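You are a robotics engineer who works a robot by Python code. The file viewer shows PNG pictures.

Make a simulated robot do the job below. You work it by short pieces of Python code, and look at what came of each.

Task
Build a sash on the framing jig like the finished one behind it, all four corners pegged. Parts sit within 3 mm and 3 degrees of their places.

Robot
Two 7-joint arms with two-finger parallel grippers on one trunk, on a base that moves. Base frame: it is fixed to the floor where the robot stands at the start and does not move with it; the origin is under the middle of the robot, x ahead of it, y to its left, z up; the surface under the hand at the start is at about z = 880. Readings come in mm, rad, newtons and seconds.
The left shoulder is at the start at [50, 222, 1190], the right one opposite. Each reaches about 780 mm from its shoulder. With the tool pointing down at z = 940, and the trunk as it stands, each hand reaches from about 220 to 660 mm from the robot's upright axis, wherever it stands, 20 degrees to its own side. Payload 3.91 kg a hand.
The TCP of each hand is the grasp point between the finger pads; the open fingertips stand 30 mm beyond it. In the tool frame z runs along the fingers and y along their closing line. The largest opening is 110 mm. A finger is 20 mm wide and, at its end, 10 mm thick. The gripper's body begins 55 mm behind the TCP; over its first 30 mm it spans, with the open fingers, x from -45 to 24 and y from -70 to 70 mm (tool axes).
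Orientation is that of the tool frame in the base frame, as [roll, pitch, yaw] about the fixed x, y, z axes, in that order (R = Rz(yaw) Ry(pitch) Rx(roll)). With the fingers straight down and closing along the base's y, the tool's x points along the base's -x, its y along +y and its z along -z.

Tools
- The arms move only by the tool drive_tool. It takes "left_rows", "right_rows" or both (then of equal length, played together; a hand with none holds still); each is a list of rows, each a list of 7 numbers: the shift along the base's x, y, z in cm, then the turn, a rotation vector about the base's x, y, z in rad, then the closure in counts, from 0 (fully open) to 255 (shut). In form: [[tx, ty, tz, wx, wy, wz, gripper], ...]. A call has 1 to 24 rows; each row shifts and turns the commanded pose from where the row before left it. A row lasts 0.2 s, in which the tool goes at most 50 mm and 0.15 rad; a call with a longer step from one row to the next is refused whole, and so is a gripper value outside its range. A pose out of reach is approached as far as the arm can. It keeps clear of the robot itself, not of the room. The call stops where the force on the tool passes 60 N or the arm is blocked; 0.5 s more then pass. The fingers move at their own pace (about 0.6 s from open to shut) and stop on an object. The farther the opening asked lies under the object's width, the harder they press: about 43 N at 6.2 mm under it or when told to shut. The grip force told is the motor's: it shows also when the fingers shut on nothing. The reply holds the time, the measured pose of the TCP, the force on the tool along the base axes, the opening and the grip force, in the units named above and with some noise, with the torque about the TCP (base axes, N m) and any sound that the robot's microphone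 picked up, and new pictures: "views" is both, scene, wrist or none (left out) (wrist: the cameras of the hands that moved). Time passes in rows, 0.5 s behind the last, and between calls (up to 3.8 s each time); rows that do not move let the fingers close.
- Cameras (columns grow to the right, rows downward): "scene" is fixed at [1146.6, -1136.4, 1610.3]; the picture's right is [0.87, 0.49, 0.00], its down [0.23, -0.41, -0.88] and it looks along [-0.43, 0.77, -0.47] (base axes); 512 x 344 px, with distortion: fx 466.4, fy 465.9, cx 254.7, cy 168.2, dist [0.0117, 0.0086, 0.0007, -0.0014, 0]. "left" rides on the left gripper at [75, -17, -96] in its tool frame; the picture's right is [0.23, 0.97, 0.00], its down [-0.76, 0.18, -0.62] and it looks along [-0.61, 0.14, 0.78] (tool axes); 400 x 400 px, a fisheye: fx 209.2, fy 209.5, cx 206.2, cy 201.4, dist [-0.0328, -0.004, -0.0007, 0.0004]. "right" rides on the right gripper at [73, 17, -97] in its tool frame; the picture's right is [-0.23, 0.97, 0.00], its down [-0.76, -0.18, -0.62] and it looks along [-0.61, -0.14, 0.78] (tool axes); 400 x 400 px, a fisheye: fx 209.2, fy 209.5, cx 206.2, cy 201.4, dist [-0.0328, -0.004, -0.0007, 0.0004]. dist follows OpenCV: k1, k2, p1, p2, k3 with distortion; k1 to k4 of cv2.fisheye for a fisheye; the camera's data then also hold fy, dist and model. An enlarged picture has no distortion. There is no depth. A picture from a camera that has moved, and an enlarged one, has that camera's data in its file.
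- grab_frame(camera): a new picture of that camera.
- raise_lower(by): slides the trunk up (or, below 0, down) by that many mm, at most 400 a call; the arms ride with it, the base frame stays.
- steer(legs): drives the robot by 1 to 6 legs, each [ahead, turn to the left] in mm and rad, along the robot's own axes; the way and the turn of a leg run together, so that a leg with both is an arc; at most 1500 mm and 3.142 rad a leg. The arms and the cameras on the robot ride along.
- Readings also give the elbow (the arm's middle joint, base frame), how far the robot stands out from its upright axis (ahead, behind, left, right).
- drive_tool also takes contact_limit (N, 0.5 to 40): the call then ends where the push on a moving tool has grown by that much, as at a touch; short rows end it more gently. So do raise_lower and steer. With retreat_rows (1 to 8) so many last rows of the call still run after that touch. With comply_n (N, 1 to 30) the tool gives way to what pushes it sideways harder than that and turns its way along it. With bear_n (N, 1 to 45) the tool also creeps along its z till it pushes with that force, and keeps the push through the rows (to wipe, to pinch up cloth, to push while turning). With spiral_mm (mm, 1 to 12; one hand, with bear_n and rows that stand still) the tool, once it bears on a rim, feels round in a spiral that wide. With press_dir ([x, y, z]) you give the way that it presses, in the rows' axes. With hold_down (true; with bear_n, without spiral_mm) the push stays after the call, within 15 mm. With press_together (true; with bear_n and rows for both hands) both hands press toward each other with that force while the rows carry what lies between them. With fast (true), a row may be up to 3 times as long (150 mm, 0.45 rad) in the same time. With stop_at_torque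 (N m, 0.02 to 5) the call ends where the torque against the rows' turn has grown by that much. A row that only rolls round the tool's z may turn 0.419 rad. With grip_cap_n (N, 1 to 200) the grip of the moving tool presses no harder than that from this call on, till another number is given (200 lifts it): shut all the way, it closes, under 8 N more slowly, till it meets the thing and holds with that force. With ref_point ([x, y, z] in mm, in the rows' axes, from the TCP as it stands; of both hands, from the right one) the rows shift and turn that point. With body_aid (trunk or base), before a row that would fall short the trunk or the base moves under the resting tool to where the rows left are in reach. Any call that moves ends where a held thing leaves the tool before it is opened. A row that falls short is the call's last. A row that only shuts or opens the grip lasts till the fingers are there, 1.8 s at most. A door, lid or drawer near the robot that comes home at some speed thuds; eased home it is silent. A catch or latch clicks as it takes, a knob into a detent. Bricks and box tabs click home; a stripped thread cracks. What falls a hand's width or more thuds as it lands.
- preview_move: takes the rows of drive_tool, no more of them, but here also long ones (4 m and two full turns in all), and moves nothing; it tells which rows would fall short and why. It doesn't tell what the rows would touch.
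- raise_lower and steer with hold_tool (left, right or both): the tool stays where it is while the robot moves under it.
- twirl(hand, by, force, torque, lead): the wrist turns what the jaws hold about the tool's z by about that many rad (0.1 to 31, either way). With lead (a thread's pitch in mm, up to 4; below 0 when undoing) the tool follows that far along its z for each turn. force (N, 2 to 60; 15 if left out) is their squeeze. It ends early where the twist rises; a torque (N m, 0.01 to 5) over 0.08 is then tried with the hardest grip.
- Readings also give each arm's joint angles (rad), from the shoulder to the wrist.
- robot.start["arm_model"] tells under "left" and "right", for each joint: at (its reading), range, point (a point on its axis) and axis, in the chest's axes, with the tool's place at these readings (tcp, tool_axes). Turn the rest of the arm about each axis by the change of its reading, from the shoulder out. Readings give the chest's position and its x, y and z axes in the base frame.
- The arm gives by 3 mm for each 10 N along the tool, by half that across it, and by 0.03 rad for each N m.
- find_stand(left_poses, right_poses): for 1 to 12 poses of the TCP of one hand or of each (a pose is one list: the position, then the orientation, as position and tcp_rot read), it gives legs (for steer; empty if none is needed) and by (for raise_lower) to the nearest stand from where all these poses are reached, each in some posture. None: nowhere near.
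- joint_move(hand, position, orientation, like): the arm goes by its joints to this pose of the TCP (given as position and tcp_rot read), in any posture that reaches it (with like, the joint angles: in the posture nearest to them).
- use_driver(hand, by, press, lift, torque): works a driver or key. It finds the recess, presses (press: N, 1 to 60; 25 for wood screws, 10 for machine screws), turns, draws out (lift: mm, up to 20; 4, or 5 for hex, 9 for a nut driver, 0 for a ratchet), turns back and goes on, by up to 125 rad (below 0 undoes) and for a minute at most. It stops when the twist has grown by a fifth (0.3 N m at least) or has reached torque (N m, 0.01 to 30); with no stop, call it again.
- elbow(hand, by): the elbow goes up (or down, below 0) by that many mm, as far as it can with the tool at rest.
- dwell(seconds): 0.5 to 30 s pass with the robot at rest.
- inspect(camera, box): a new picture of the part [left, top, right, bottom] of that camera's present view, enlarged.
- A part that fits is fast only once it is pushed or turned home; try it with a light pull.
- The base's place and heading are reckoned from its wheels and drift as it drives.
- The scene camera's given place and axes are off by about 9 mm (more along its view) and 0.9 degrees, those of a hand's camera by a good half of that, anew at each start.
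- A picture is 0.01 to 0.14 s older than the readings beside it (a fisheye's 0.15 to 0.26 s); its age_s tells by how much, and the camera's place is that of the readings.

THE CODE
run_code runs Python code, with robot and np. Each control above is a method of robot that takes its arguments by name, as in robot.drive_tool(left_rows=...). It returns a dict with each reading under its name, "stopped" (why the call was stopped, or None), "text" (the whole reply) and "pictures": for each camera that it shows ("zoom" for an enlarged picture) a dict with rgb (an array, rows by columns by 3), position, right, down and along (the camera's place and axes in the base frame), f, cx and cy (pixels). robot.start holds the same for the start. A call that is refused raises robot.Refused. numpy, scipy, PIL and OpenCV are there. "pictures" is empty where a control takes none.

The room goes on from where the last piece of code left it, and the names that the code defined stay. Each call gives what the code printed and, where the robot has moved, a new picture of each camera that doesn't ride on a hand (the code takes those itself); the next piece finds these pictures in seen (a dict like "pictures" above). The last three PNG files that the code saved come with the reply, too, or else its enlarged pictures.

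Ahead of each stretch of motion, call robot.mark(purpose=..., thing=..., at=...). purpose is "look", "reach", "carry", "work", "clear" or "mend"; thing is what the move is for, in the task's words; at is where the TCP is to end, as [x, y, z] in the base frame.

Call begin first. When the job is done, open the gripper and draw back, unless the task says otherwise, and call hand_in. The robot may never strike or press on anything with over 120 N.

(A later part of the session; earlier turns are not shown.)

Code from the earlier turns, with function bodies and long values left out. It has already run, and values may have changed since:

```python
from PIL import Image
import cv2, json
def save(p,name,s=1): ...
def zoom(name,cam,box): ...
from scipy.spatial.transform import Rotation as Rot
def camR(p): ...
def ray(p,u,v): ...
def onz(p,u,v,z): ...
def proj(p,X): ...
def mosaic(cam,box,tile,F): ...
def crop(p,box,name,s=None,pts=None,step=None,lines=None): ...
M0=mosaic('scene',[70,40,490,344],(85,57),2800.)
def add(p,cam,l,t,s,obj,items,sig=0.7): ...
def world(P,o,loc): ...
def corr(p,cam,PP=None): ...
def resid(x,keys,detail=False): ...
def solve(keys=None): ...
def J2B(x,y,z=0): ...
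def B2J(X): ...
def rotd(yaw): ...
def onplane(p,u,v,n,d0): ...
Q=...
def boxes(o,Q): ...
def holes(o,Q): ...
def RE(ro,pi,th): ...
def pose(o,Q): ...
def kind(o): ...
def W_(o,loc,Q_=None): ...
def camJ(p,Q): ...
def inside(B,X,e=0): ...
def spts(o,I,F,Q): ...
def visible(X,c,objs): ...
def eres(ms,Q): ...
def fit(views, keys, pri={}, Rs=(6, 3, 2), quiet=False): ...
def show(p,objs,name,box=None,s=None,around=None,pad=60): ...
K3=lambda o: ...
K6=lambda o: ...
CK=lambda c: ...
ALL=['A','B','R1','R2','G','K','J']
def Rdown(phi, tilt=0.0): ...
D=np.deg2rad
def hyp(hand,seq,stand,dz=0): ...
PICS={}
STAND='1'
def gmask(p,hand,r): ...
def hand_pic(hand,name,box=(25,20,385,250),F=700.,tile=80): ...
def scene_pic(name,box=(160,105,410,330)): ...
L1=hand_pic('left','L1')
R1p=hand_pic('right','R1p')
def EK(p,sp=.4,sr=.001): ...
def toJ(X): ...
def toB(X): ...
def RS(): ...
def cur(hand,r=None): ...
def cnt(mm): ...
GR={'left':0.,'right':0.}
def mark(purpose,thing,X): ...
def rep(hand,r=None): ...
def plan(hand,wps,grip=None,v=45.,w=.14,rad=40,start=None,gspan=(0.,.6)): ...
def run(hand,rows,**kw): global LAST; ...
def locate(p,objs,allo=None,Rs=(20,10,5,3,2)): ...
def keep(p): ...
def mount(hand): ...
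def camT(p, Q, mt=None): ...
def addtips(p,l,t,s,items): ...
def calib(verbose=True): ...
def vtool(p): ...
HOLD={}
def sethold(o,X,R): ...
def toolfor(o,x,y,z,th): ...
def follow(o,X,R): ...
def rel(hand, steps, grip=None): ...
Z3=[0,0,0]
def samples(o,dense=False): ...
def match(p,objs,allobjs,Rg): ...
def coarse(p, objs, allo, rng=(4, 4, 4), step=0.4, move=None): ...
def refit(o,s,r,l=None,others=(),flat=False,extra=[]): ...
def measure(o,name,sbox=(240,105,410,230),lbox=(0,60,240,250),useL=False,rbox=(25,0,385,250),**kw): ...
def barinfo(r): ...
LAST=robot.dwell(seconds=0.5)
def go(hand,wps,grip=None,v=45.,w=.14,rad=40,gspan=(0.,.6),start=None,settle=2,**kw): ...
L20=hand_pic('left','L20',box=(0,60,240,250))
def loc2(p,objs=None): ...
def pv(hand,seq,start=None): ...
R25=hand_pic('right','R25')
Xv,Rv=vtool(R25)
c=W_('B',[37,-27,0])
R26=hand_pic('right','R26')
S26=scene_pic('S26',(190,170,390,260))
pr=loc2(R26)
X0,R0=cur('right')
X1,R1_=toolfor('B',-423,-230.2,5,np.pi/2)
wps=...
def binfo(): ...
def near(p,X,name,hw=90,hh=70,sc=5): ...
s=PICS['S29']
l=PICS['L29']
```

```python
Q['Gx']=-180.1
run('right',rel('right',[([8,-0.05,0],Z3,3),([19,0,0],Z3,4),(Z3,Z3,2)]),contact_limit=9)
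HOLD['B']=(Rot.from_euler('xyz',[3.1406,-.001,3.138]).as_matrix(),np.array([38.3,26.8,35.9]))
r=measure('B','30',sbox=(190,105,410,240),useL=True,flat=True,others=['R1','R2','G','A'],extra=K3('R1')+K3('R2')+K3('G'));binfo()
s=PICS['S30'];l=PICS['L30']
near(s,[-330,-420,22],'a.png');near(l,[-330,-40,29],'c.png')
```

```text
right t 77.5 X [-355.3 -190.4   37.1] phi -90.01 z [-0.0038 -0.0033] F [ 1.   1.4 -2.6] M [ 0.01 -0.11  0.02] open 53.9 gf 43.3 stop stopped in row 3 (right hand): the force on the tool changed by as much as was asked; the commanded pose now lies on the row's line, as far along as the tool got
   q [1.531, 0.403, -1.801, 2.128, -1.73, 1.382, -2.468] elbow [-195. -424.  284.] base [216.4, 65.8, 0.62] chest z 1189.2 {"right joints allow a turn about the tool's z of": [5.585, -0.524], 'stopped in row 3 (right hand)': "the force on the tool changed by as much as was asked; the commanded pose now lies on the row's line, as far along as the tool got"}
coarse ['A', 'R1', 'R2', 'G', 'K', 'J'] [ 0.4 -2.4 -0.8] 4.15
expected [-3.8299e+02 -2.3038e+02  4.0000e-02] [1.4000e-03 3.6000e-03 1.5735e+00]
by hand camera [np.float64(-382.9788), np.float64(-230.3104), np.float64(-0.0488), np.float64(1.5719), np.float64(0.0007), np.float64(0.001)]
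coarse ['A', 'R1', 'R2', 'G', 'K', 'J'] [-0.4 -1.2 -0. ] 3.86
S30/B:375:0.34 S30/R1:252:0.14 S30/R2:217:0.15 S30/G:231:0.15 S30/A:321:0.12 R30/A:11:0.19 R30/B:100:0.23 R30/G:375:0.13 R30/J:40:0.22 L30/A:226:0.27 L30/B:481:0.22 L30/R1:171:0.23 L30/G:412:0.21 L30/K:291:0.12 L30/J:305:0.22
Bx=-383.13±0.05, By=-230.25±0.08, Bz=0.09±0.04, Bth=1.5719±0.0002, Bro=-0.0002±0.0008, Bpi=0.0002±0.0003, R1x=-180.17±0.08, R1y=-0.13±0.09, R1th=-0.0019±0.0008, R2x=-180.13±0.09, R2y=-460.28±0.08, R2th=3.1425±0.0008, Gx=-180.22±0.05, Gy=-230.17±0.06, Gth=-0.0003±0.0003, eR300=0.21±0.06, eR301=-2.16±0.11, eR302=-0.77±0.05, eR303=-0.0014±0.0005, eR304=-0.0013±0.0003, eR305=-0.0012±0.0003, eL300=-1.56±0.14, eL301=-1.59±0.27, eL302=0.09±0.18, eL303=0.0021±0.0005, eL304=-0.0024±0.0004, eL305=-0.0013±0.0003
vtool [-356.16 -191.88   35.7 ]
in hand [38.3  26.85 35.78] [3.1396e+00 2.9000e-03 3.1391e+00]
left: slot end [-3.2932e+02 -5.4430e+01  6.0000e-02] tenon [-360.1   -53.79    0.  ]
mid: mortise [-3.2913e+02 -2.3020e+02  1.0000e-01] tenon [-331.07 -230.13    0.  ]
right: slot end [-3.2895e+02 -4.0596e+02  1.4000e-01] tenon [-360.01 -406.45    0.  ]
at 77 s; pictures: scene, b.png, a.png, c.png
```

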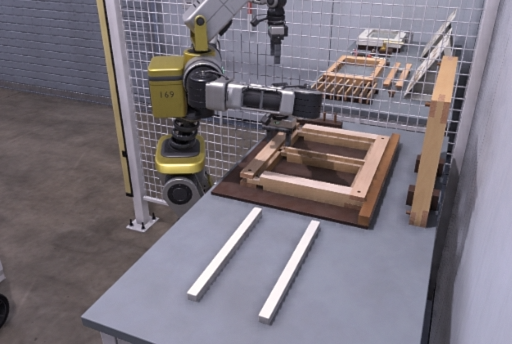

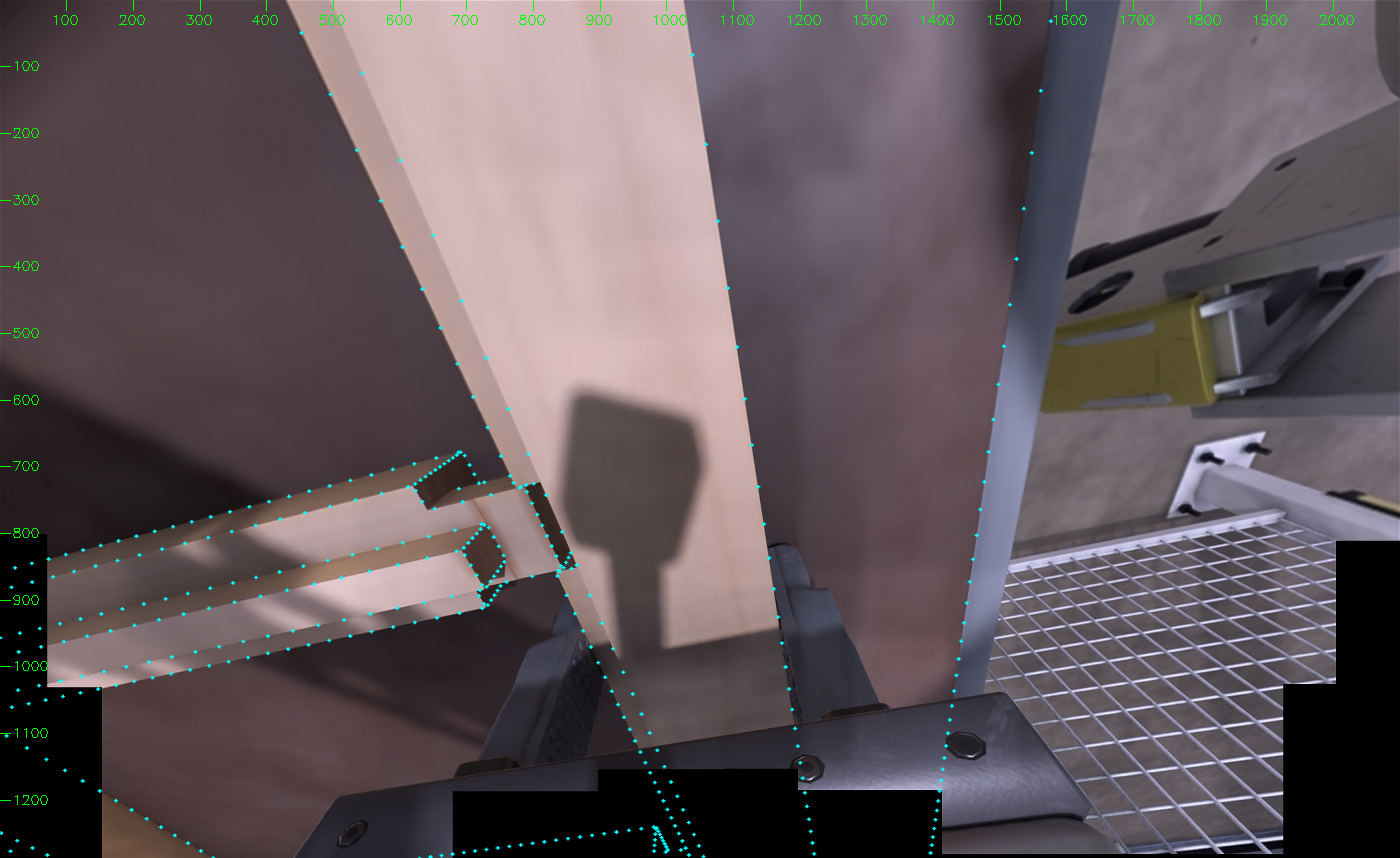

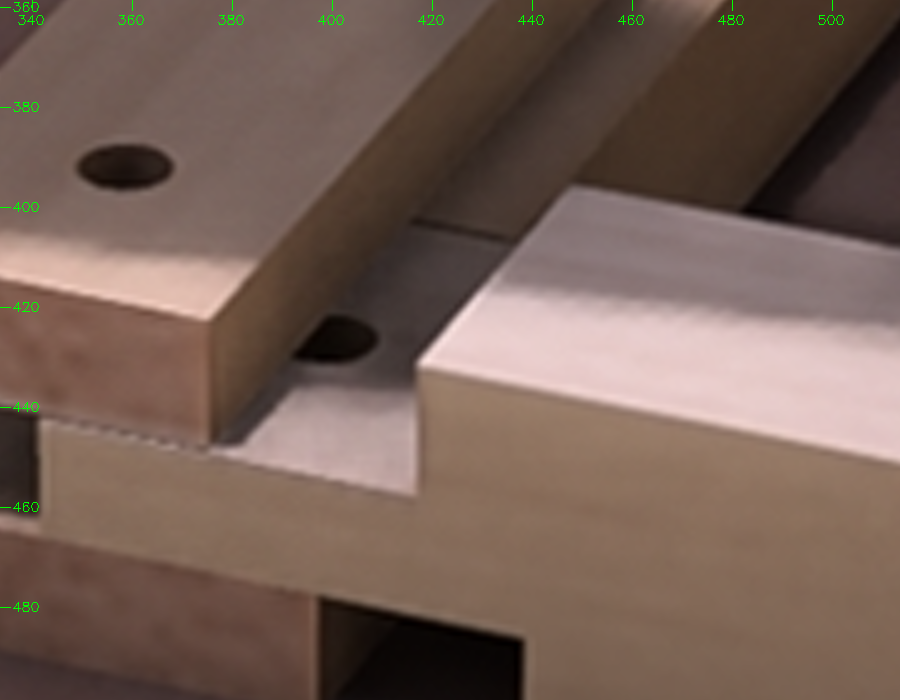

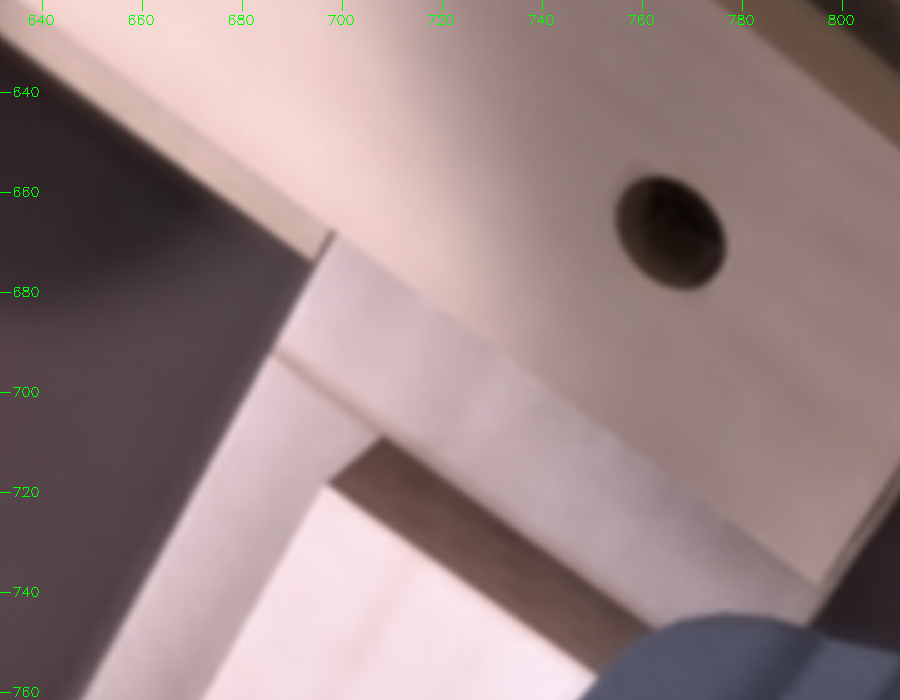

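```python
run('right',rel('right',[([22,0,0],Z3,5),([7,0,0],Z3,3),(Z3,Z3,2)]),contact_limit=30)
r=measure('B','31',sbox=(190,105,410,240),useL=True,flat=True,others=['R1','R2','G','A'],extra=K3('R1')+K3('R2')+K3('G')+K3('A'));binfo()
def hinfo():
    for a,i,b,j in [('A',0,'R1',1),('A',1,'R2',0),('B',1,'R1',0),('B',0,'R2',1)]:
        h1=W_(a,holes(a,Q)[i]);h2=W_(b,holes(b,Q)[j]);print(a,b,h1.round(2),(h2-h1)[:2].round(2))
hinfo()
s=PICS['S31'];l=PICS['L31']
near(s,[-330,-420,22],'a.png');near(l,[-330,-40,29],'c.png')
```

```text
right t 79.6 X [-331.4 -190.4   36.6] phi -90.12 z [-0.0038 -0.0033] F [-11.3   1.   -0.6] M [ 0.08 -0.24 -0.18] open 53.9 gf 43.2 stop None
   q [1.538, 0.45, -1.801, 2.082, -1.714, 1.374, -2.56] elbow [-193. -438.  286.] base [216.3, 65.8, 0.62] chest z 1188.6 {'left_mean force': [0.02, -0.03, -0.32], 'right_mean force': [-11.5, -0.6, -1.38], "right joints allow a turn about the tool's z of": [5.76, -0.349]}
coarse ['A', 'R1', 'R2', 'G', 'K', 'J'] [-2.  -0.4 -0.8] 2.92
expected [-3.6024e+02 -2.2997e+02  2.1000e-01] [1.3000e-03 2.0000e-04 1.5695e+00]
by hand camera [np.float64(-360.2139), np.float64(-229.7762), np.float64(0.0141), np.float64(1.5687), np.float64(0.0018), np.float64(0.0002)]
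coarse ['A', 'R1', 'R2', 'G', 'K', 'J'] [-2.8 -0.8 -1.2] 3.68
S31/B:322:0.24 S31/R1:241:0.15 S31/R2:216:0.15 S31/G:210:0.13 S31/A:320:0.11 R31/A:15:0.06 R31/B:97:0.12 R31/G:293:0.12 R31/J:40:0.14 L31/A:200:0.28 L31/B:445:0.21 L31/R1:157:0.43 L31/G:370:0.25 L31/K:294:0.15 L31/J:304:0.23
Bx=-359.99±0.05, By=-230.35±0.08, Bz=0.05±0.04, Bth=1.5705±0.0002, Bro=0.0003±0.0008, Bpi=0.0001±0.0003, R1x=-179.75±0.09, R1y=-0.09±0.09, R1th=-0.0031±0.0008, R2x=-180.02±0.08, R2y=-460.45±0.08, R2th=3.1430±0.0008, Gx=-180.05±0.07, Gy=-230.33±0.07, Gth=0.0010±0.0004, Ax=-0.12±0.04, Ay=-230.24±0.11, Ath=-1.5708±0.0003, eR310=-1.44±0.06, eR311=-1.11±0.11, eR312=-0.62±0.05, eR313=0.0010±0.0005, eR314=0.0005±0.0003, eR315=0.0021±0.0003, eL310=-4.04±0.16, eL311=-1.91±0.31, eL312=-0.68±0.19, eL313=0.0016±0.0006, eL314=-0.0019±0.0004, eL315=0.0013±0.0003
vtool [-333.02 -192.06   35.9 ]
in hand [38.22 26.75 36.07] [3.1382 0.0033 3.1397]
left: slot end [-3.0594e+02 -5.4600e+01  2.0000e-02] tenon [-359.74  -53.54    0.  ]
mid: mortise [-3.0599e+02 -2.3036e+02  3.0000e-02] tenon [-330.89 -230.49    0.  ]
right: slot end [-3.0603e+02 -4.0613e+02  5.0000e-02] tenon [-359.92 -406.71    0.  ]
A R1 [-21.11 -27.2   44.  ] [ 0.31 -0.38]
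A R2 [ -21.12 -433.27   44.  ] [0.1  0.05]
B R1 [-338.92  -27.31   44.03] [0.06 0.71]
B R2 [-339.03 -433.39   44.06] [-0.06 -0.29]
at 80 s; pictures: scene, b.png, a.png, c.png
```

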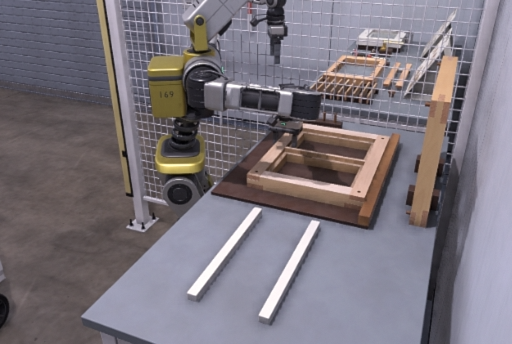

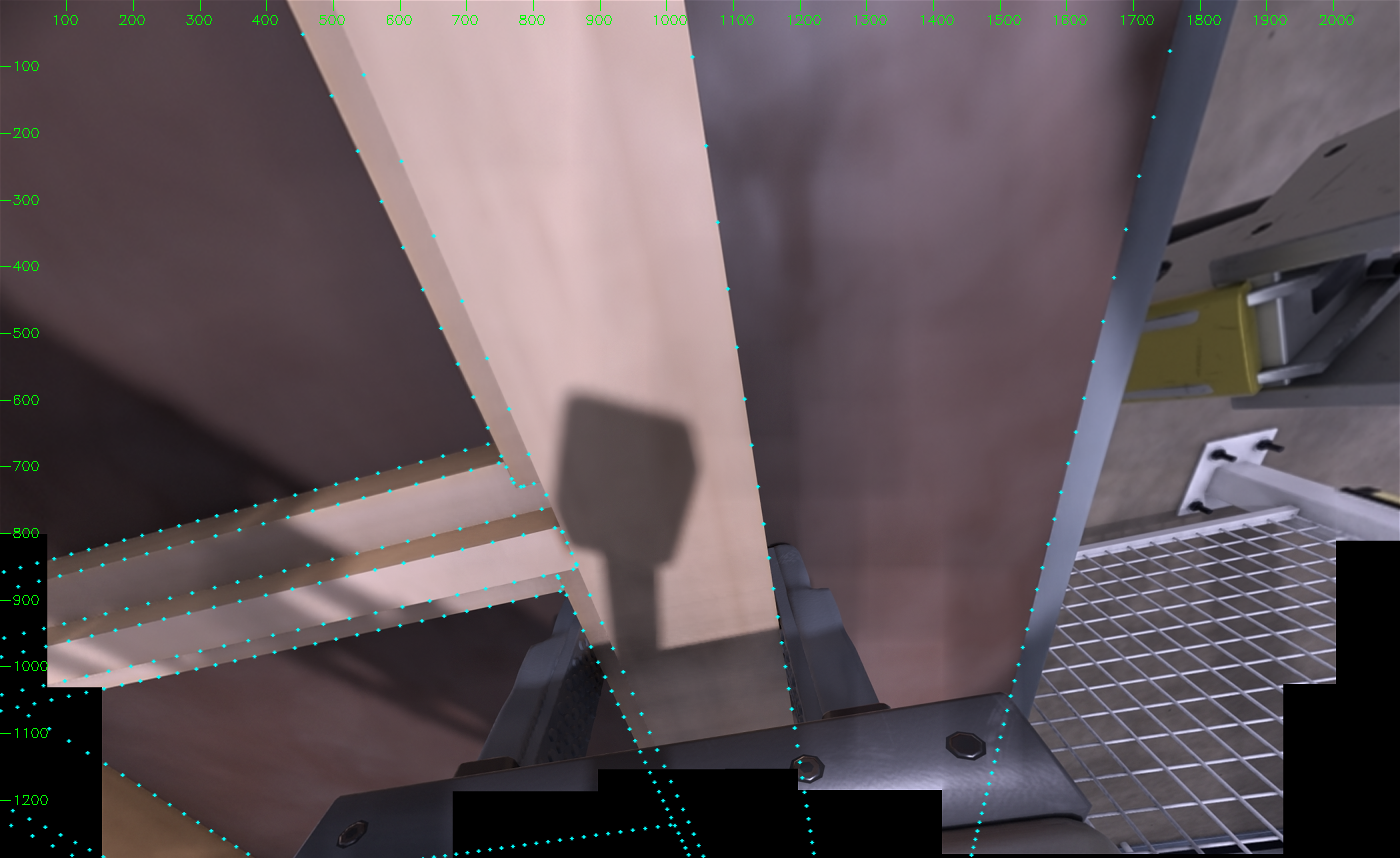

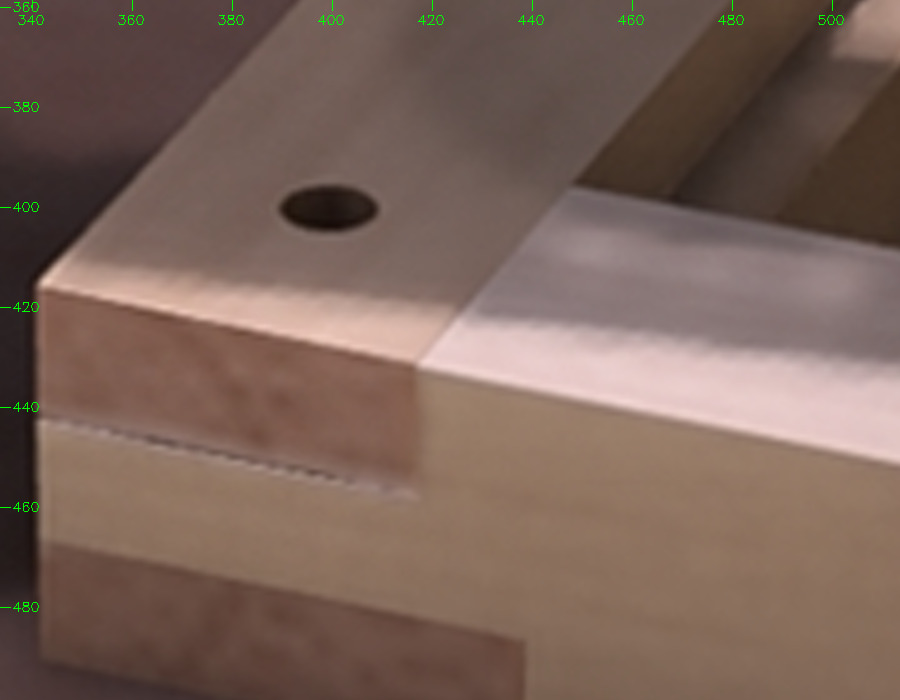

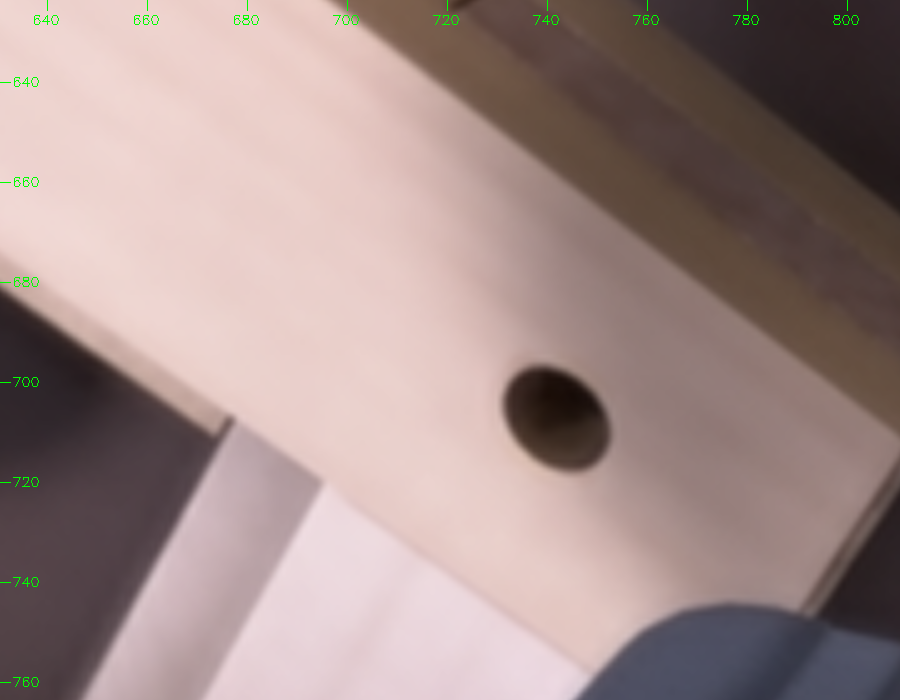

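```python
for o in ('B',): Q.update({o+'z':0.,o+'ro':0.,o+'pi':0.})
X0,R0=cur('right')
mark('clear','second stile',[-265,-600,135])
run('right',rel('right',[([-3,0,0],Z3,1),(Z3,Z3,1,cnt(78))]))
X0,R0=cur('right')
rr=plan('right',[(X0+[0,0,70],None),([-235,-400,130],Rdown(D(215))),([-265,-600,135],Rdown(D(165)))],v=40,w=.14,rad=30)
pg=W_('K',[-1.5*45,0,61.2]);print(pg,cur('left')[0],len(rr))
rl=plan('left',[(pg+[0,0,90],Rdown(D(205))),(pg+[0,0,48],None)],grip=cnt(32),v=21,rad=25);print(len(rl))
def pad(rows,n,front=False,g=None):
    return ([[0]*6+[g]]*(n-len(rows))+rows) if front else rows+[[0]*6+[rows[-1][6]]]*(n-len(rows))
n=max(len(rr),len(rl)+2); rr=pad(rr,n); rl=pad(rl,n)
t=robot.preview_move(left_rows=rl,right_rows=rr)['text'];print(t);assert 'every row' in t
mark('reach','first peg',pg+[0,0,19])
LAST=robot.drive_tool(left_rows=rl,right_rows=rr);GR['left']=rl[-1][6];rep('left');rep('right')
L32=hand_pic('left','L32'); S32=scene_pic('S32',(190,100,410,240))
pl=loc2(L32);show(L32,ALL,'a.png');crop(L32,[620,700,1480,1160],'b.png',s=1.8,step=50);crop(L1,[620,700,1480,1160],'c.png',s=1.8,step=50)
```

```text
right t 80.4 X [-331.  -191.5   35.6] phi -90.18 z [-0.0048 -0.0033] F [ 0.3  0.3 -0.6] M [-0.   -0.01  0.02] open 77.9 gf 0.1 stop None
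   q [1.536, 0.452, -1.801, 2.082, -1.717, 1.374, -2.56] elbow [-193. -438.  286.] base [216.5, 65.8, 0.62] chest z 1187.3 {"right joints allow a turn about the tool's z of": [5.76, -0.349]}
[-368.25962253  129.28605072   49.50000186] [-469.91530023   67.00191372  294.3750069 ] 17
13
every row is in reach
left t 84.3 X [-368.9  128.2   96.3] phi -155.09 z [ 0.0013 -0.0013] F [-0.2 -0.9  0.7] M [ 0.01 -0.01  0.  ] open 32.0 gf 0.0 stop None
   q [-0.949, 2.424, 0.651, 1.812, 1.96, -1.037, 0.705] elbow [-620.  179.  425.] base [216.4, 65.8, 0.62] chest z 1192.3 {"left joints allow a turn about the tool's z of": [3.665, -2.269], "right joints allow a turn about the tool's z of": [5.061, -0.698]}
right t 84.3 X [-265.3 -599.4  135.4] phi 165.07 z [ 0.0032 -0.0029] F [-0.7 -0.7  0. ] M [-0.03  0.01 -0.03] open 77.9 gf 0.0 stop None
   q [1.754, 2.166, -1.583, 2.367, -1.548, 1.738, -2.18] elbow [-493. -768.  277.] base [216.4, 65.8, 0.62] chest z 1192.3 {"left joints allow a turn about the tool's z of": [3.665, -2.269], "right joints allow a turn about the tool's z of": [5.061, -0.698]}
coarse ['A', 'B', 'R1', 'R2', 'G', 'K', 'J'] [-2.8 -1.2  0.4] 3.87
L32/A:2:1.63 L32/B:274:0.44 L32/R1:319:0.64 L32/K:157:0.14 L32/J:166:0.24
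eL320=-3.37±0.09, eL321=-1.44±0.11, eL322=0.76±0.06, eL323=0.0017±0.0005, eL324=-0.0032±0.0005, eL325=0.0008±0.0002
at 84 s; pictures: scene, a.png, b.png, c.png
```

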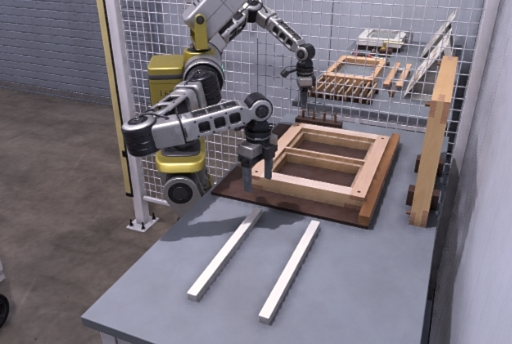

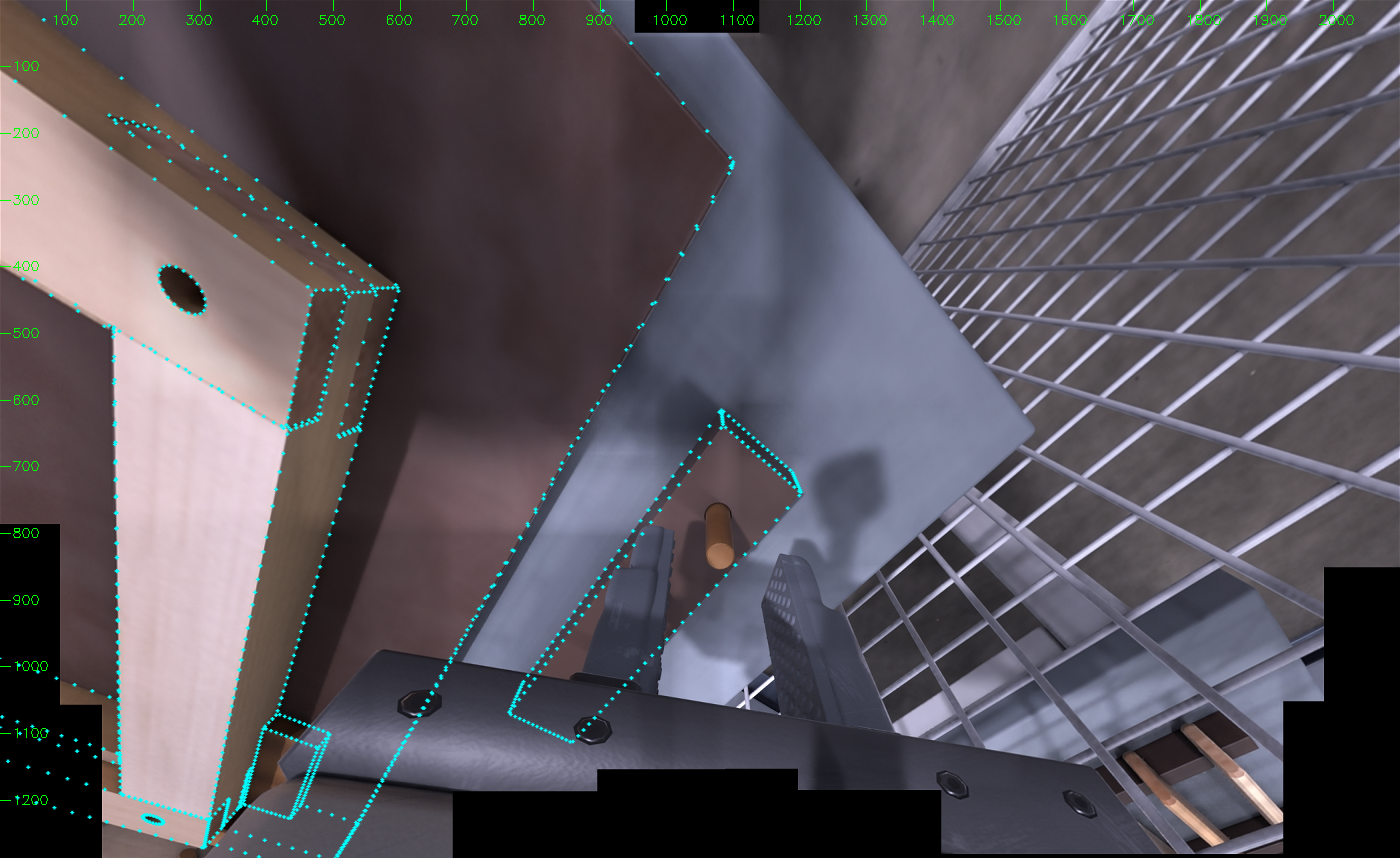

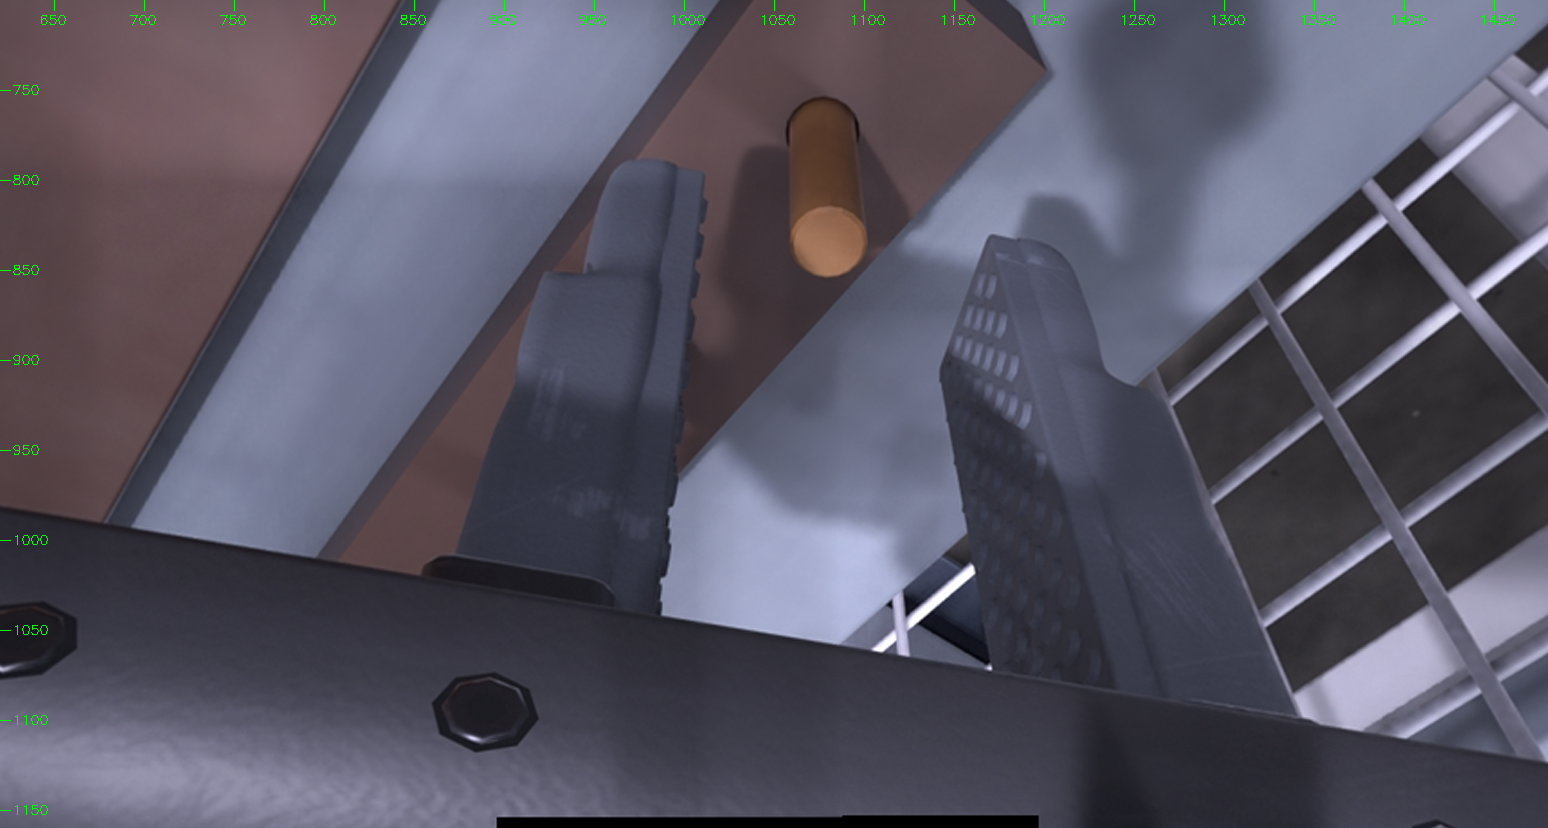

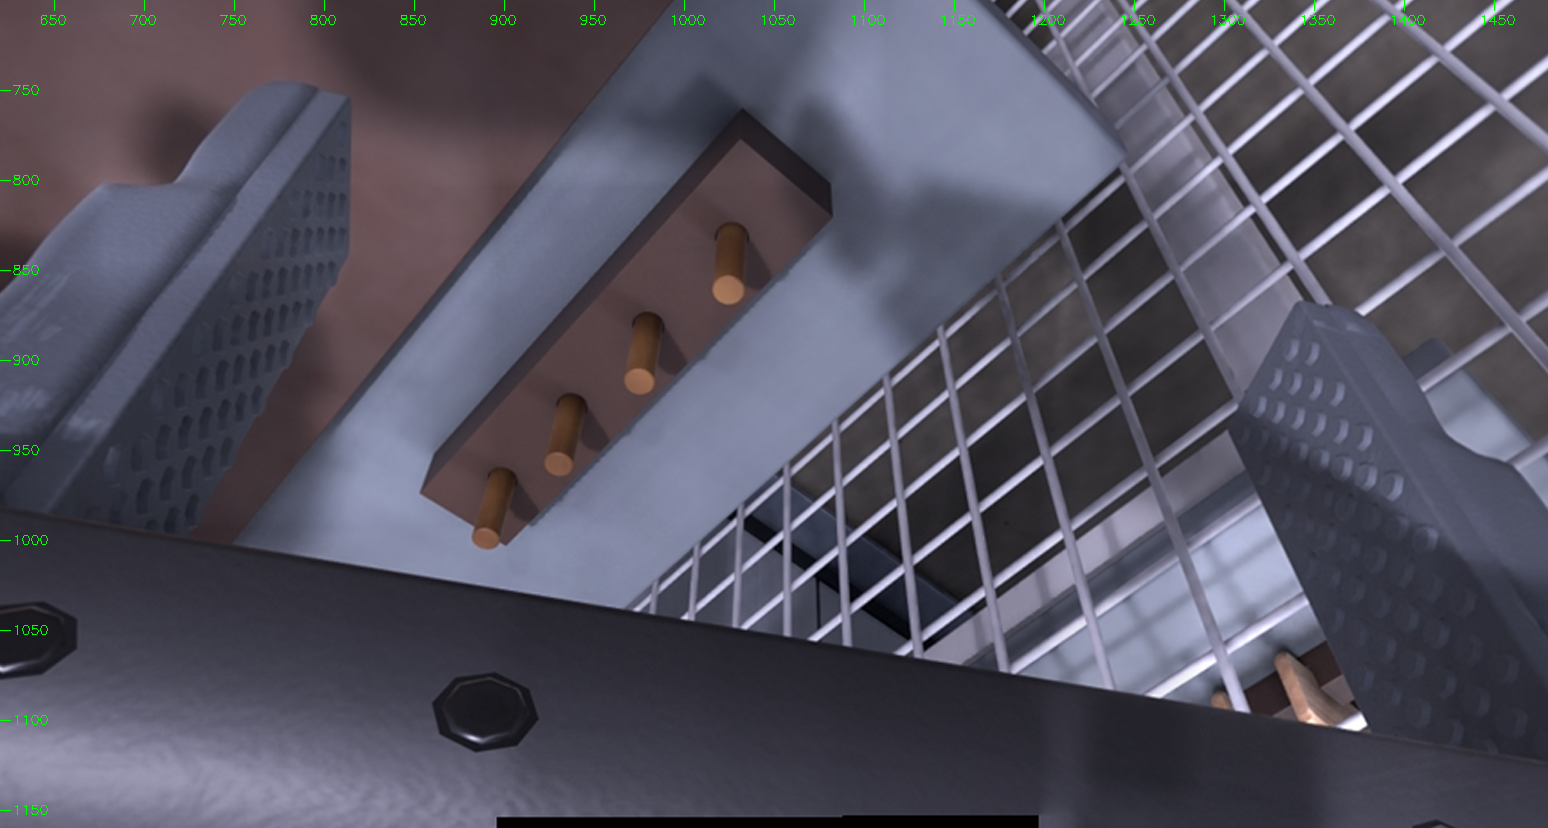

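```python
addtips(L32,620,700,1.8,[(1,-1,(703,171)),(1,1,(990,235)),(-1,1,(940,369))])
addtips(L1,620,700,1.8,[(1,-1,(350,97)),(-1,-1,(349,251)),(1,1,(1297,301)),(-1,1,(1227,429))])
fit([(S32,['A','B','R1','R2','G','K'],ALL),(L32,ALL)],K3('R1')+K3('B')+K3('K')+list(pl),pl,Rs=(4,3));hinfo()
keep(L32);keep(L20);calib()
# pegs: origin at the middle of the top, z up
_boxes,_spts,_samples,_match=boxes,spts,samples,match
Q.update(pr=5.,pl=57.,pc=0.,pt=5.)
def boxes(o,Q): return np.array([[[-3.4,-3.4,-Q['pl']+Q['pc']],[3.4,3.4,-.2]]]) if o=='P' else _boxes(o,Q)
VIEW={}
def samples(o,dense=False):
    if o!='P': return _samples(o,dense)
    a0=VIEW['a'];I=[];F=[];D_=[]
    for sg in(-1,1):
        a=a0+sg*np.arccos(min(1,Q['pr']/VIEW['d']))
        for d in np.linspace(.04,.96,30): I.append(0);F.append([np.cos(a),np.sin(a),d]);D_.append([0,0,1])
    for a in a0+np.linspace(np.pi/2+.2,3*np.pi/2-.2,14): I.append(0);F.append([np.cos(a),np.sin(a),0]);D_.append([-np.sin(a),np.cos(a),0])
    for a in a0+np.linspace(-1.2,1.2,12): I.append(VIEW['end']);F.append([np.cos(a),np.sin(a),1]);D_.append([-np.sin(a),np.cos(a),0])
    return np.array(I),np.array(F),np.array(D_)
def spts(o,I,F,Q):
    if o!='P': return _spts(o,I,F,Q)
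    r=np.where(I==0,Q['pr'],Q['pt']); return np.c_[F[:,0]*r,F[:,1]*r,-F[:,2]*np.where(I==0,Q['pl']-Q['pc'],Q['pl'])]
def setview(p,o):
    R,t=pose(o,Q);c=(camJ(p,Q)['position']-t)@R;d=np.hypot(c[0],c[1])
    VIEW.update(a=np.arctan2(c[1],c[0]),d=d,end=int(Q['pc']*d/(c[2]+Q['pl'])>Q['pr']-Q['pt']))
def match(p,objs,allobjs,Rg):
    out=[]
    for o in objs:
        if kind(o)=='P': setview(p,o)
        out+=_match(p,[o],allobjs,Rg)
    return out
def show(p,objs,name,box=None,s=None,around=None,pad=60):
    c=camJ(p,Q); U=[]
    for o in objs:
        if kind(o)=='P': setview(p,o)
        I,F,_=samples(kind(o)); X=W_(o,spts(kind(o),I,F,Q)); k=visible(X,c['position'],objs)&((X-c['position'])@c['along']>20); U+=list(proj(c,X[k]))
    if around is not None:
        u=proj(c,np.array(around,float)); box=np.r_[u.min(0)-pad,u.max(0)+pad]
    if box is None: box=[0,0,p['rgb'].shape[1],p['rgb'].shape[0]]
    l,t,r,b=[int(v) for v in box]; s=s or min(1200/(r-l),900/(b-t))
    crop(p,box,name,s=s); im=np.array(Image.open(name))
    for u in U:
        if np.abs(u).max()<1e4: cv2.circle(im,(int(((u[0]-l)*s+(s-1)/2)*16),int(((u[1]-t)*s+(s-1)/2)*16)),20,(0,255,255),-1,cv2.LINE_AA,4)
    Image.fromarray(im).save(name)
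PG=['P_1','P_2','P_3','P_4']
for i,o in enumerate(PG):
    c=W_('K',[(i-1.5)*45,0,61.2]);Q.update({o+'x':c[0],o+'y':c[1],o+'z':c[2],o+'th':0.,o+'ro':0.,o+'pi':0.})
ALL=ALL+PG
K5=lambda o:[o+k for k in('x','y','z','ro','pi')]
fit([(p,PG,PG+['K']) for p in (M0,L32,L1,R1p,L20)],sum([K5(o) for o in PG],[])+['pr'],Rs=(5,3,2))
print(vtool(L32)[0]);show(L32,ALL,'a.png',around=W_('P_1',[[0,0,0],[0,0,-40]]),pad=60)
```

```text
S32/A:315:0.13 S32/B:289:0.21 S32/R1:228:0.22 S32/R2:205:0.22 S32/G:216:0.17 S32/K:115:0.11 L32/A:2:1.49 L32/B:279:0.42 L32/R1:315:0.27 L32/K:155:0.09 L32/J:166:0.22
R1x=-179.75±0.06, R1y=0.03±0.07, R1th=-0.0005±0.0004, Bx=-360.02±0.05, By=-230.37±0.05, Bth=1.5706±0.0003, Kx=-300.71±0.06, Ky=129.30±0.09, Kth=0.0004±0.0013, eL320=-3.21±0.13, eL321=-1.60±0.12, eL322=0.91±0.11, eL323=0.0024±0.0006, eL324=-0.0023±0.0006, eL325=0.0006±0.0003
A R1 [-21.11 -27.2   44.  ] [0.37 0.15]
A R2 [ -21.12 -433.27   44.  ] [0.1  0.05]
B R1 [-338.97  -27.34   44.  ] [0.17 0.45]
B R2 [-339.07 -433.41   44.  ] [-0.02 -0.27]
L1 [ 1.12  1.25 -1.35] [-0.0025  0.002   0.0001]
R1p [ 1.15  2.51 -0.17] [-0.0023  0.0016  0.0009]
ML [-0.35  0.12  0.27] [ 0.0001  0.0012 -0.0001]
MR [ 0.35 -0.12  0.22] [ 0.002  -0.0013 -0.0005]
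R3p [-0.26 -0.25  0.97] [ 0.0002 -0.001   0.0001]
R12 [-0.75  0.94  0.29] [ 0.0012 -0.0017 -0.0003]
R15 [ 0.53 -0.65 -0.3 ] [-0.0005  0.0002 -0.0008]
R16 [0.3  0.24 0.39] [0.0001 0.0017 0.0006]
R20 [ 0.03 -0.06 -0.38] [0.001  0.0015 0.0003]
L20 [-1.   -0.97 -0.16] [ 0.0009 -0.0008 -0.001 ]
R25 [ 0.15 -0.44 -0.48] [-0.0006 -0.0005 -0.0005]
L32 [-2.38 -0.75  0.4 ] [ 0.0008 -0.0004  0.0005]
[-1.  -0.3] [-0.7  0.3] [1.5 1. ] [ 0.2 -3.2] [ 0.5 -0.4] [0.  0.1] [-0.8 -0. ] [ 1.  -0.7] [1.5 1.2] [-1.5 -0.7] [-1.4  1. ] [ 0.4 -0.1] [-0.3  1.6] [ 0.4 -0.4] [ 0.  -0.4] 
 cL0=-4.6211±0.16, cL1=8.3846±0.37, cL2=-3.0042±0.58, cL3=-0.0036±0.00083, cL4=-0.0085±0.00081, cL5=0.0014±0.00081, cR0=4.2830±0.13, cR1=-0.1908±0.35, cR2=-7.7502±0.54, cR3=0.0049±0.00052, cR4=0.0063±0.0006, cR5=-0.0012±0.00064, tipw=9.6173±0.085, tipz=30.2506±0.52, tipo=0.5534±0.13, s0x=815.8837±0.62, s0y=439.2760±0.69, s0z=890.6154±0.7, s0th=0.1127±0.0011, s0ro=-0.0004±0.00072, s0pi=-0.0016±0.0007, s1x=811.4517±0.32, s1y=442.8337±0.23, s1z=890.8396±0.66, s1th=0.1201±0.00056, s1ro=0.0002±0.00035, s1pi=-0.0003±0.00045
M0/P_1:49:0.42 M0/P_2:52:0.41 M0/P_3:52:0.24 M0/P_4:52:0.18 L32/P_1:50:0.17 L32/P_2:19:0.51 L1/P_1:47:0.21 L1/P_2:51:0.40 L1/P_3:51:0.40 L1/P_4:51:0.32 R1p/P_1:51:0.25 R1p/P_2:51:0.43 R1p/P_3:48:0.31 L20/P_1:47:0.24 L20/P_2:50:0.40 L20/P_3:51:0.30 L20/P_4:51:0.29
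P_1x=-368.14±0.11, P_1y=129.32±0.12, P_1z=49.57±0.22, P_1ro=-0.0078±0.0068, P_1pi=-0.0028±0.0056, P_2x=-323.21±0.13, P_2y=129.34±0.16, P_2z=49.61±0.22, P_2ro=0.0073±0.0081, P_2pi=0.0038±0.0070, P_3x=-278.19±0.14, P_3y=129.24±0.18, P_3z=49.73±0.21, P_3ro=-0.0020±0.0097, P_3pi=0.0034±0.0076, P_4x=-233.52±0.20, P_4y=129.14±0.18, P_4z=49.95±0.20, P_4ro=0.0033±0.0093, P_4pi=-0.0018±0.0105, pr=4.74±0.03
[-370.20546419  127.31745722   93.98362207]
at 84 s; pictures: a.png
```

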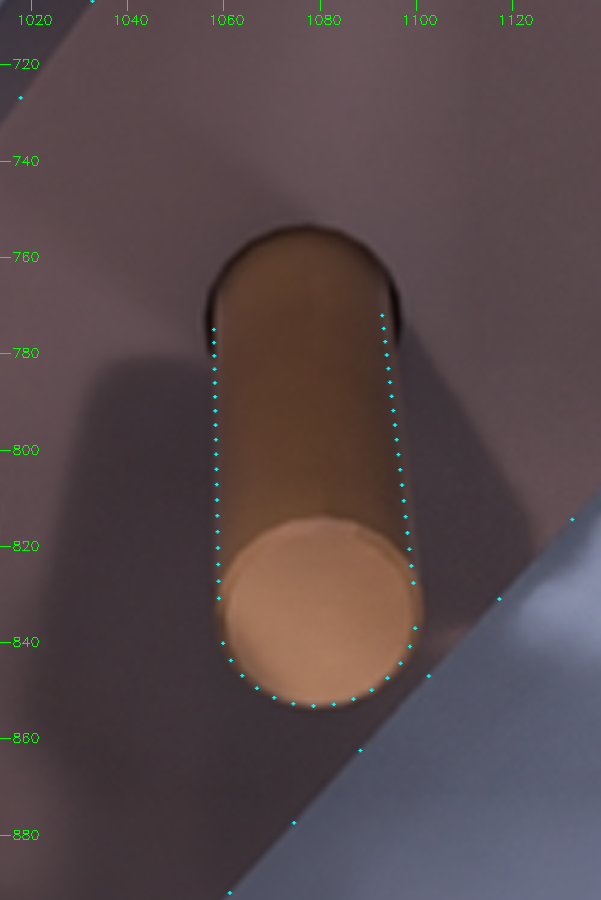

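```python
Q['pr']=4.9
for o in PG: Q.update({o+'ro':0.,o+'pi':0.,o+'z':49.7})
Xv,Rv=vtool(L32); pg=W_('P_1',[0,0,0])+[0,.15,0]
run('left',plan('left',[(pg+[0,0,19],Rdown(D(205)))],v=15,start=(Xv,Rv))+[[0]*6+[255]])
L33=hand_pic('left','L33'); pl=loc2(L33); print(vtool(L33)[0]); sethold('P_1',*vtool(L33))
assert 6<LAST['left_opening']<11
HO={1:W_('B',holes('B',Q)[1]),2:W_('A',holes('A',Q)[0]),3:W_('A',holes('A',Q)[1]),4:W_('B',holes('B',Q)[0])}
Xv,Rv=vtool(L33); X1=HO[1]+[0,0,85]
mark('carry','first peg to the near left corner',X1)
go('left',[(Xv+[0,0,42],None),(Xv+[4,-25,74],None),(X1+[-2,10,14],None),(X1,Rdown(D(205)))],v=28,rad=14,start=(Xv,Rv))
L34=hand_pic('left','L34'); S34=scene_pic('S34',(250,90,335,147)); pl=loc2(L34,ALL[:7]); print(vtool(L34)[0]); follow('P_1',*vtool(L34))
near(S34,HO[1]+[0,0,25],'a.png',60,60,8); show(L34,ALL,'b.png',around=[HO[1],HO[1]+[0,0,50]],pad=50)
```

```text
left t 85.8 X [-367.2  130.9   70.3] phi -155.1 z [ 0.0021 -0.003 ] F [ 0.1  0.1 -0.3] M [ 0.01 -0.    0.01] open 8.2 gf 43.1 stop None
   q [-1.009, 2.431, 0.649, 1.791, 1.927, -0.995, 0.71] elbow [-608.  179.  409.] base [216.4, 65.8, 0.62] chest z 1189.7 {"left joints allow a turn about the tool's z of": [3.665, -2.269]}
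coarse ['A', 'B', 'R1', 'R2', 'G', 'K', 'J', 'P_1', 'P_2', 'P_3', 'P_4'] [-0.8  0.8 -0.4] 3.31
L33/B:220:0.41 L33/R1:215:0.26 L33/K:191:0.12 L33/J:152:0.39 L33/P_1:25:0.65
eL330=-1.13±0.08, eL331=0.40±0.09, eL332=0.22±0.05, eL333=0.0022±0.0005, eL334=-0.0004±0.0005, eL335=0.0016±0.0002
[-368.24748833  130.06383242   69.07877296]
in hand [ 0.26 -0.7  19.38] [ 3.1414e+00 -2.5000e-03 -2.7051e+00]
10 rows
Traceback (most recent call last):
  File "code54", line 11, in <module>
    go('left',[(Xv+[0,0,42],None),(Xv+[4,-25,74],None),(X1+[-2,10,14],None),(X1,Rdown(D(205)))],v=28,rad=14,start=(Xv,Rv))
    ~~^^^^^^^^^^^^^^^^^^^^^^^^^^^^^^^^^^^^^^^^^^^^^^^^^^^^^^^^^^^^^^^^^^^^^^^^^^^^^^^^^^^^^^^^^^^^^^^^^^^^^^^^^^^^^^^^^^^^
  File "code42", line 11, in go
    if 'every row' not in t: raise Exception(t)
                             ^^^^^^^^^^^^^^^^^^
Exception: left hand would fall short: row 9, 10 (row 9: joint 1, 2 at its end (1 is at the shoulder); short by 10.0 mm and 0.0 rad; another posture of the arm reaches the last pose; with body_aid the robot looks for a place from which the rows are in reach)
at 86 s; pictures: scene, 1434_zoom.png, 1435_zoom.png, 1436_zoom.png
```

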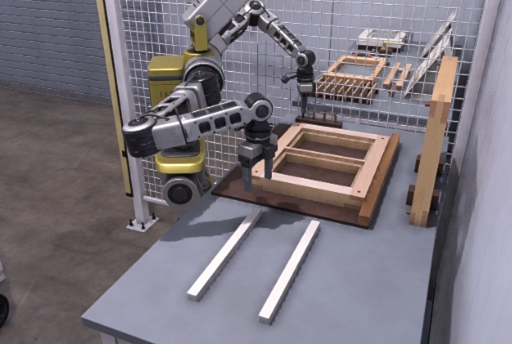

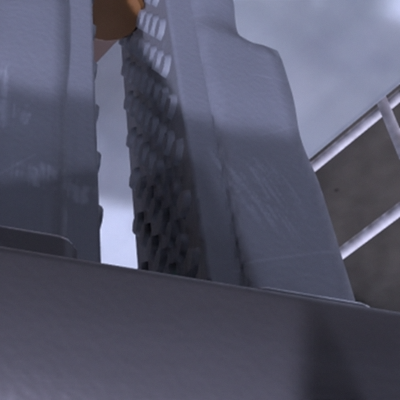

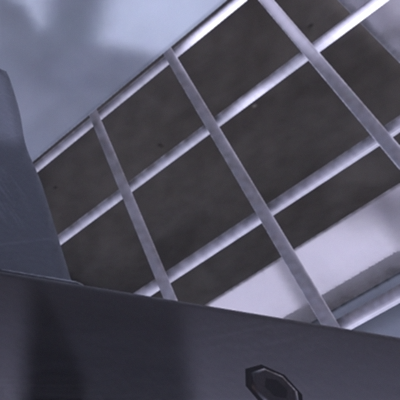

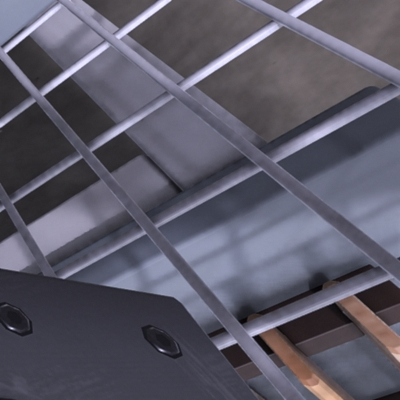

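```python
def rob():
    x,y,h=LAST['robot x, y, heading'];p=toJ([x,y,0]);return np.array([p[0],p[1],0]),h-Q['s'+STAND+'th']
def hyp2(hand,items):
    c,h0=rob();seq=[]
    for h,X,ph in items:
        Rz=RE(0,0,h0-h);seq.append((c+Rz@(np.array(X,float)-c),Rz@Rdown(D(ph))))
    return pv(hand,seq)
print(rob())
PX=[-368,-323,-278,-233]
for h1 in (.25,.1):
  for h2 in (-.4,-.5):
    for order in ([1,2,3],):
      ph=170
      it=[(.5,(-368,129,140),205),(h1,(-339,-27,135),185),(h1,(-339,-27,74),185),(h1,(-339,-27,110),185),(h1,(PX[1],129,110),185),(h1,(PX[1],129,68),185),(h1,(PX[1],129,140),185),
        (h2,(-21,-27,135),ph),(h2,(-21,-27,74),ph),(h2,(PX[2],129,110),ph),(h2,(PX[2],129,68),ph),(h2,(PX[2],129,140),ph),(h2,(-21,-433,135),ph),(h2,(-21,-433,70),ph),(h2,(PX[3],129,110),ph),(h2,(PX[3],129,68),ph),(h2,(PX[3],129,140),ph),(h2,(-220,-220,140),ph),(h2,(-339,-433,135),ph),(h2,(-339,-433,70),ph)]
      print(h1,h2,hyp2('left',it)[:200])
near(L33,W_('P_1',[0,0,-15]),'a.png',120,120,4)
```

```text
(array([-636.21005825, -303.20483344,    0.        ]), np.float64(0.4999264620436699))
0.25 -0.4 left hand would fall short: row 13, 14, 15, 19, 20 (row 13: joint 1, 2 at its end (1 is at the shoulder); short by 135.0 mm and 0.0 rad; another posture of the arm reaches the last pose; with body_aid
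0.25 -0.5 left hand would fall short: row 13, 14, 15, 19, 20 (row 13: joint 1, 2 at its end (1 is at the shoulder); short by 87.0 mm and 0.0 rad; another posture of the arm reaches the last pose; with body_aid 
0.1 -0.4 left hand would fall short: row 13, 14, 15, 19, 20 (row 13: joint 1, 2 at its end (1 is at the shoulder); short by 135.0 mm and 0.0 rad; another posture of the arm reaches the last pose; with body_aid
0.1 -0.5 left hand would fall short: row 13, 14, 15, 19, 20 (row 13: joint 1, 2 at its end (1 is at the shoulder); short by 87.0 mm and 0.0 rad; another posture of the arm reaches the last pose; with body_aid
at 86 s; pictures: scene, a.png
```

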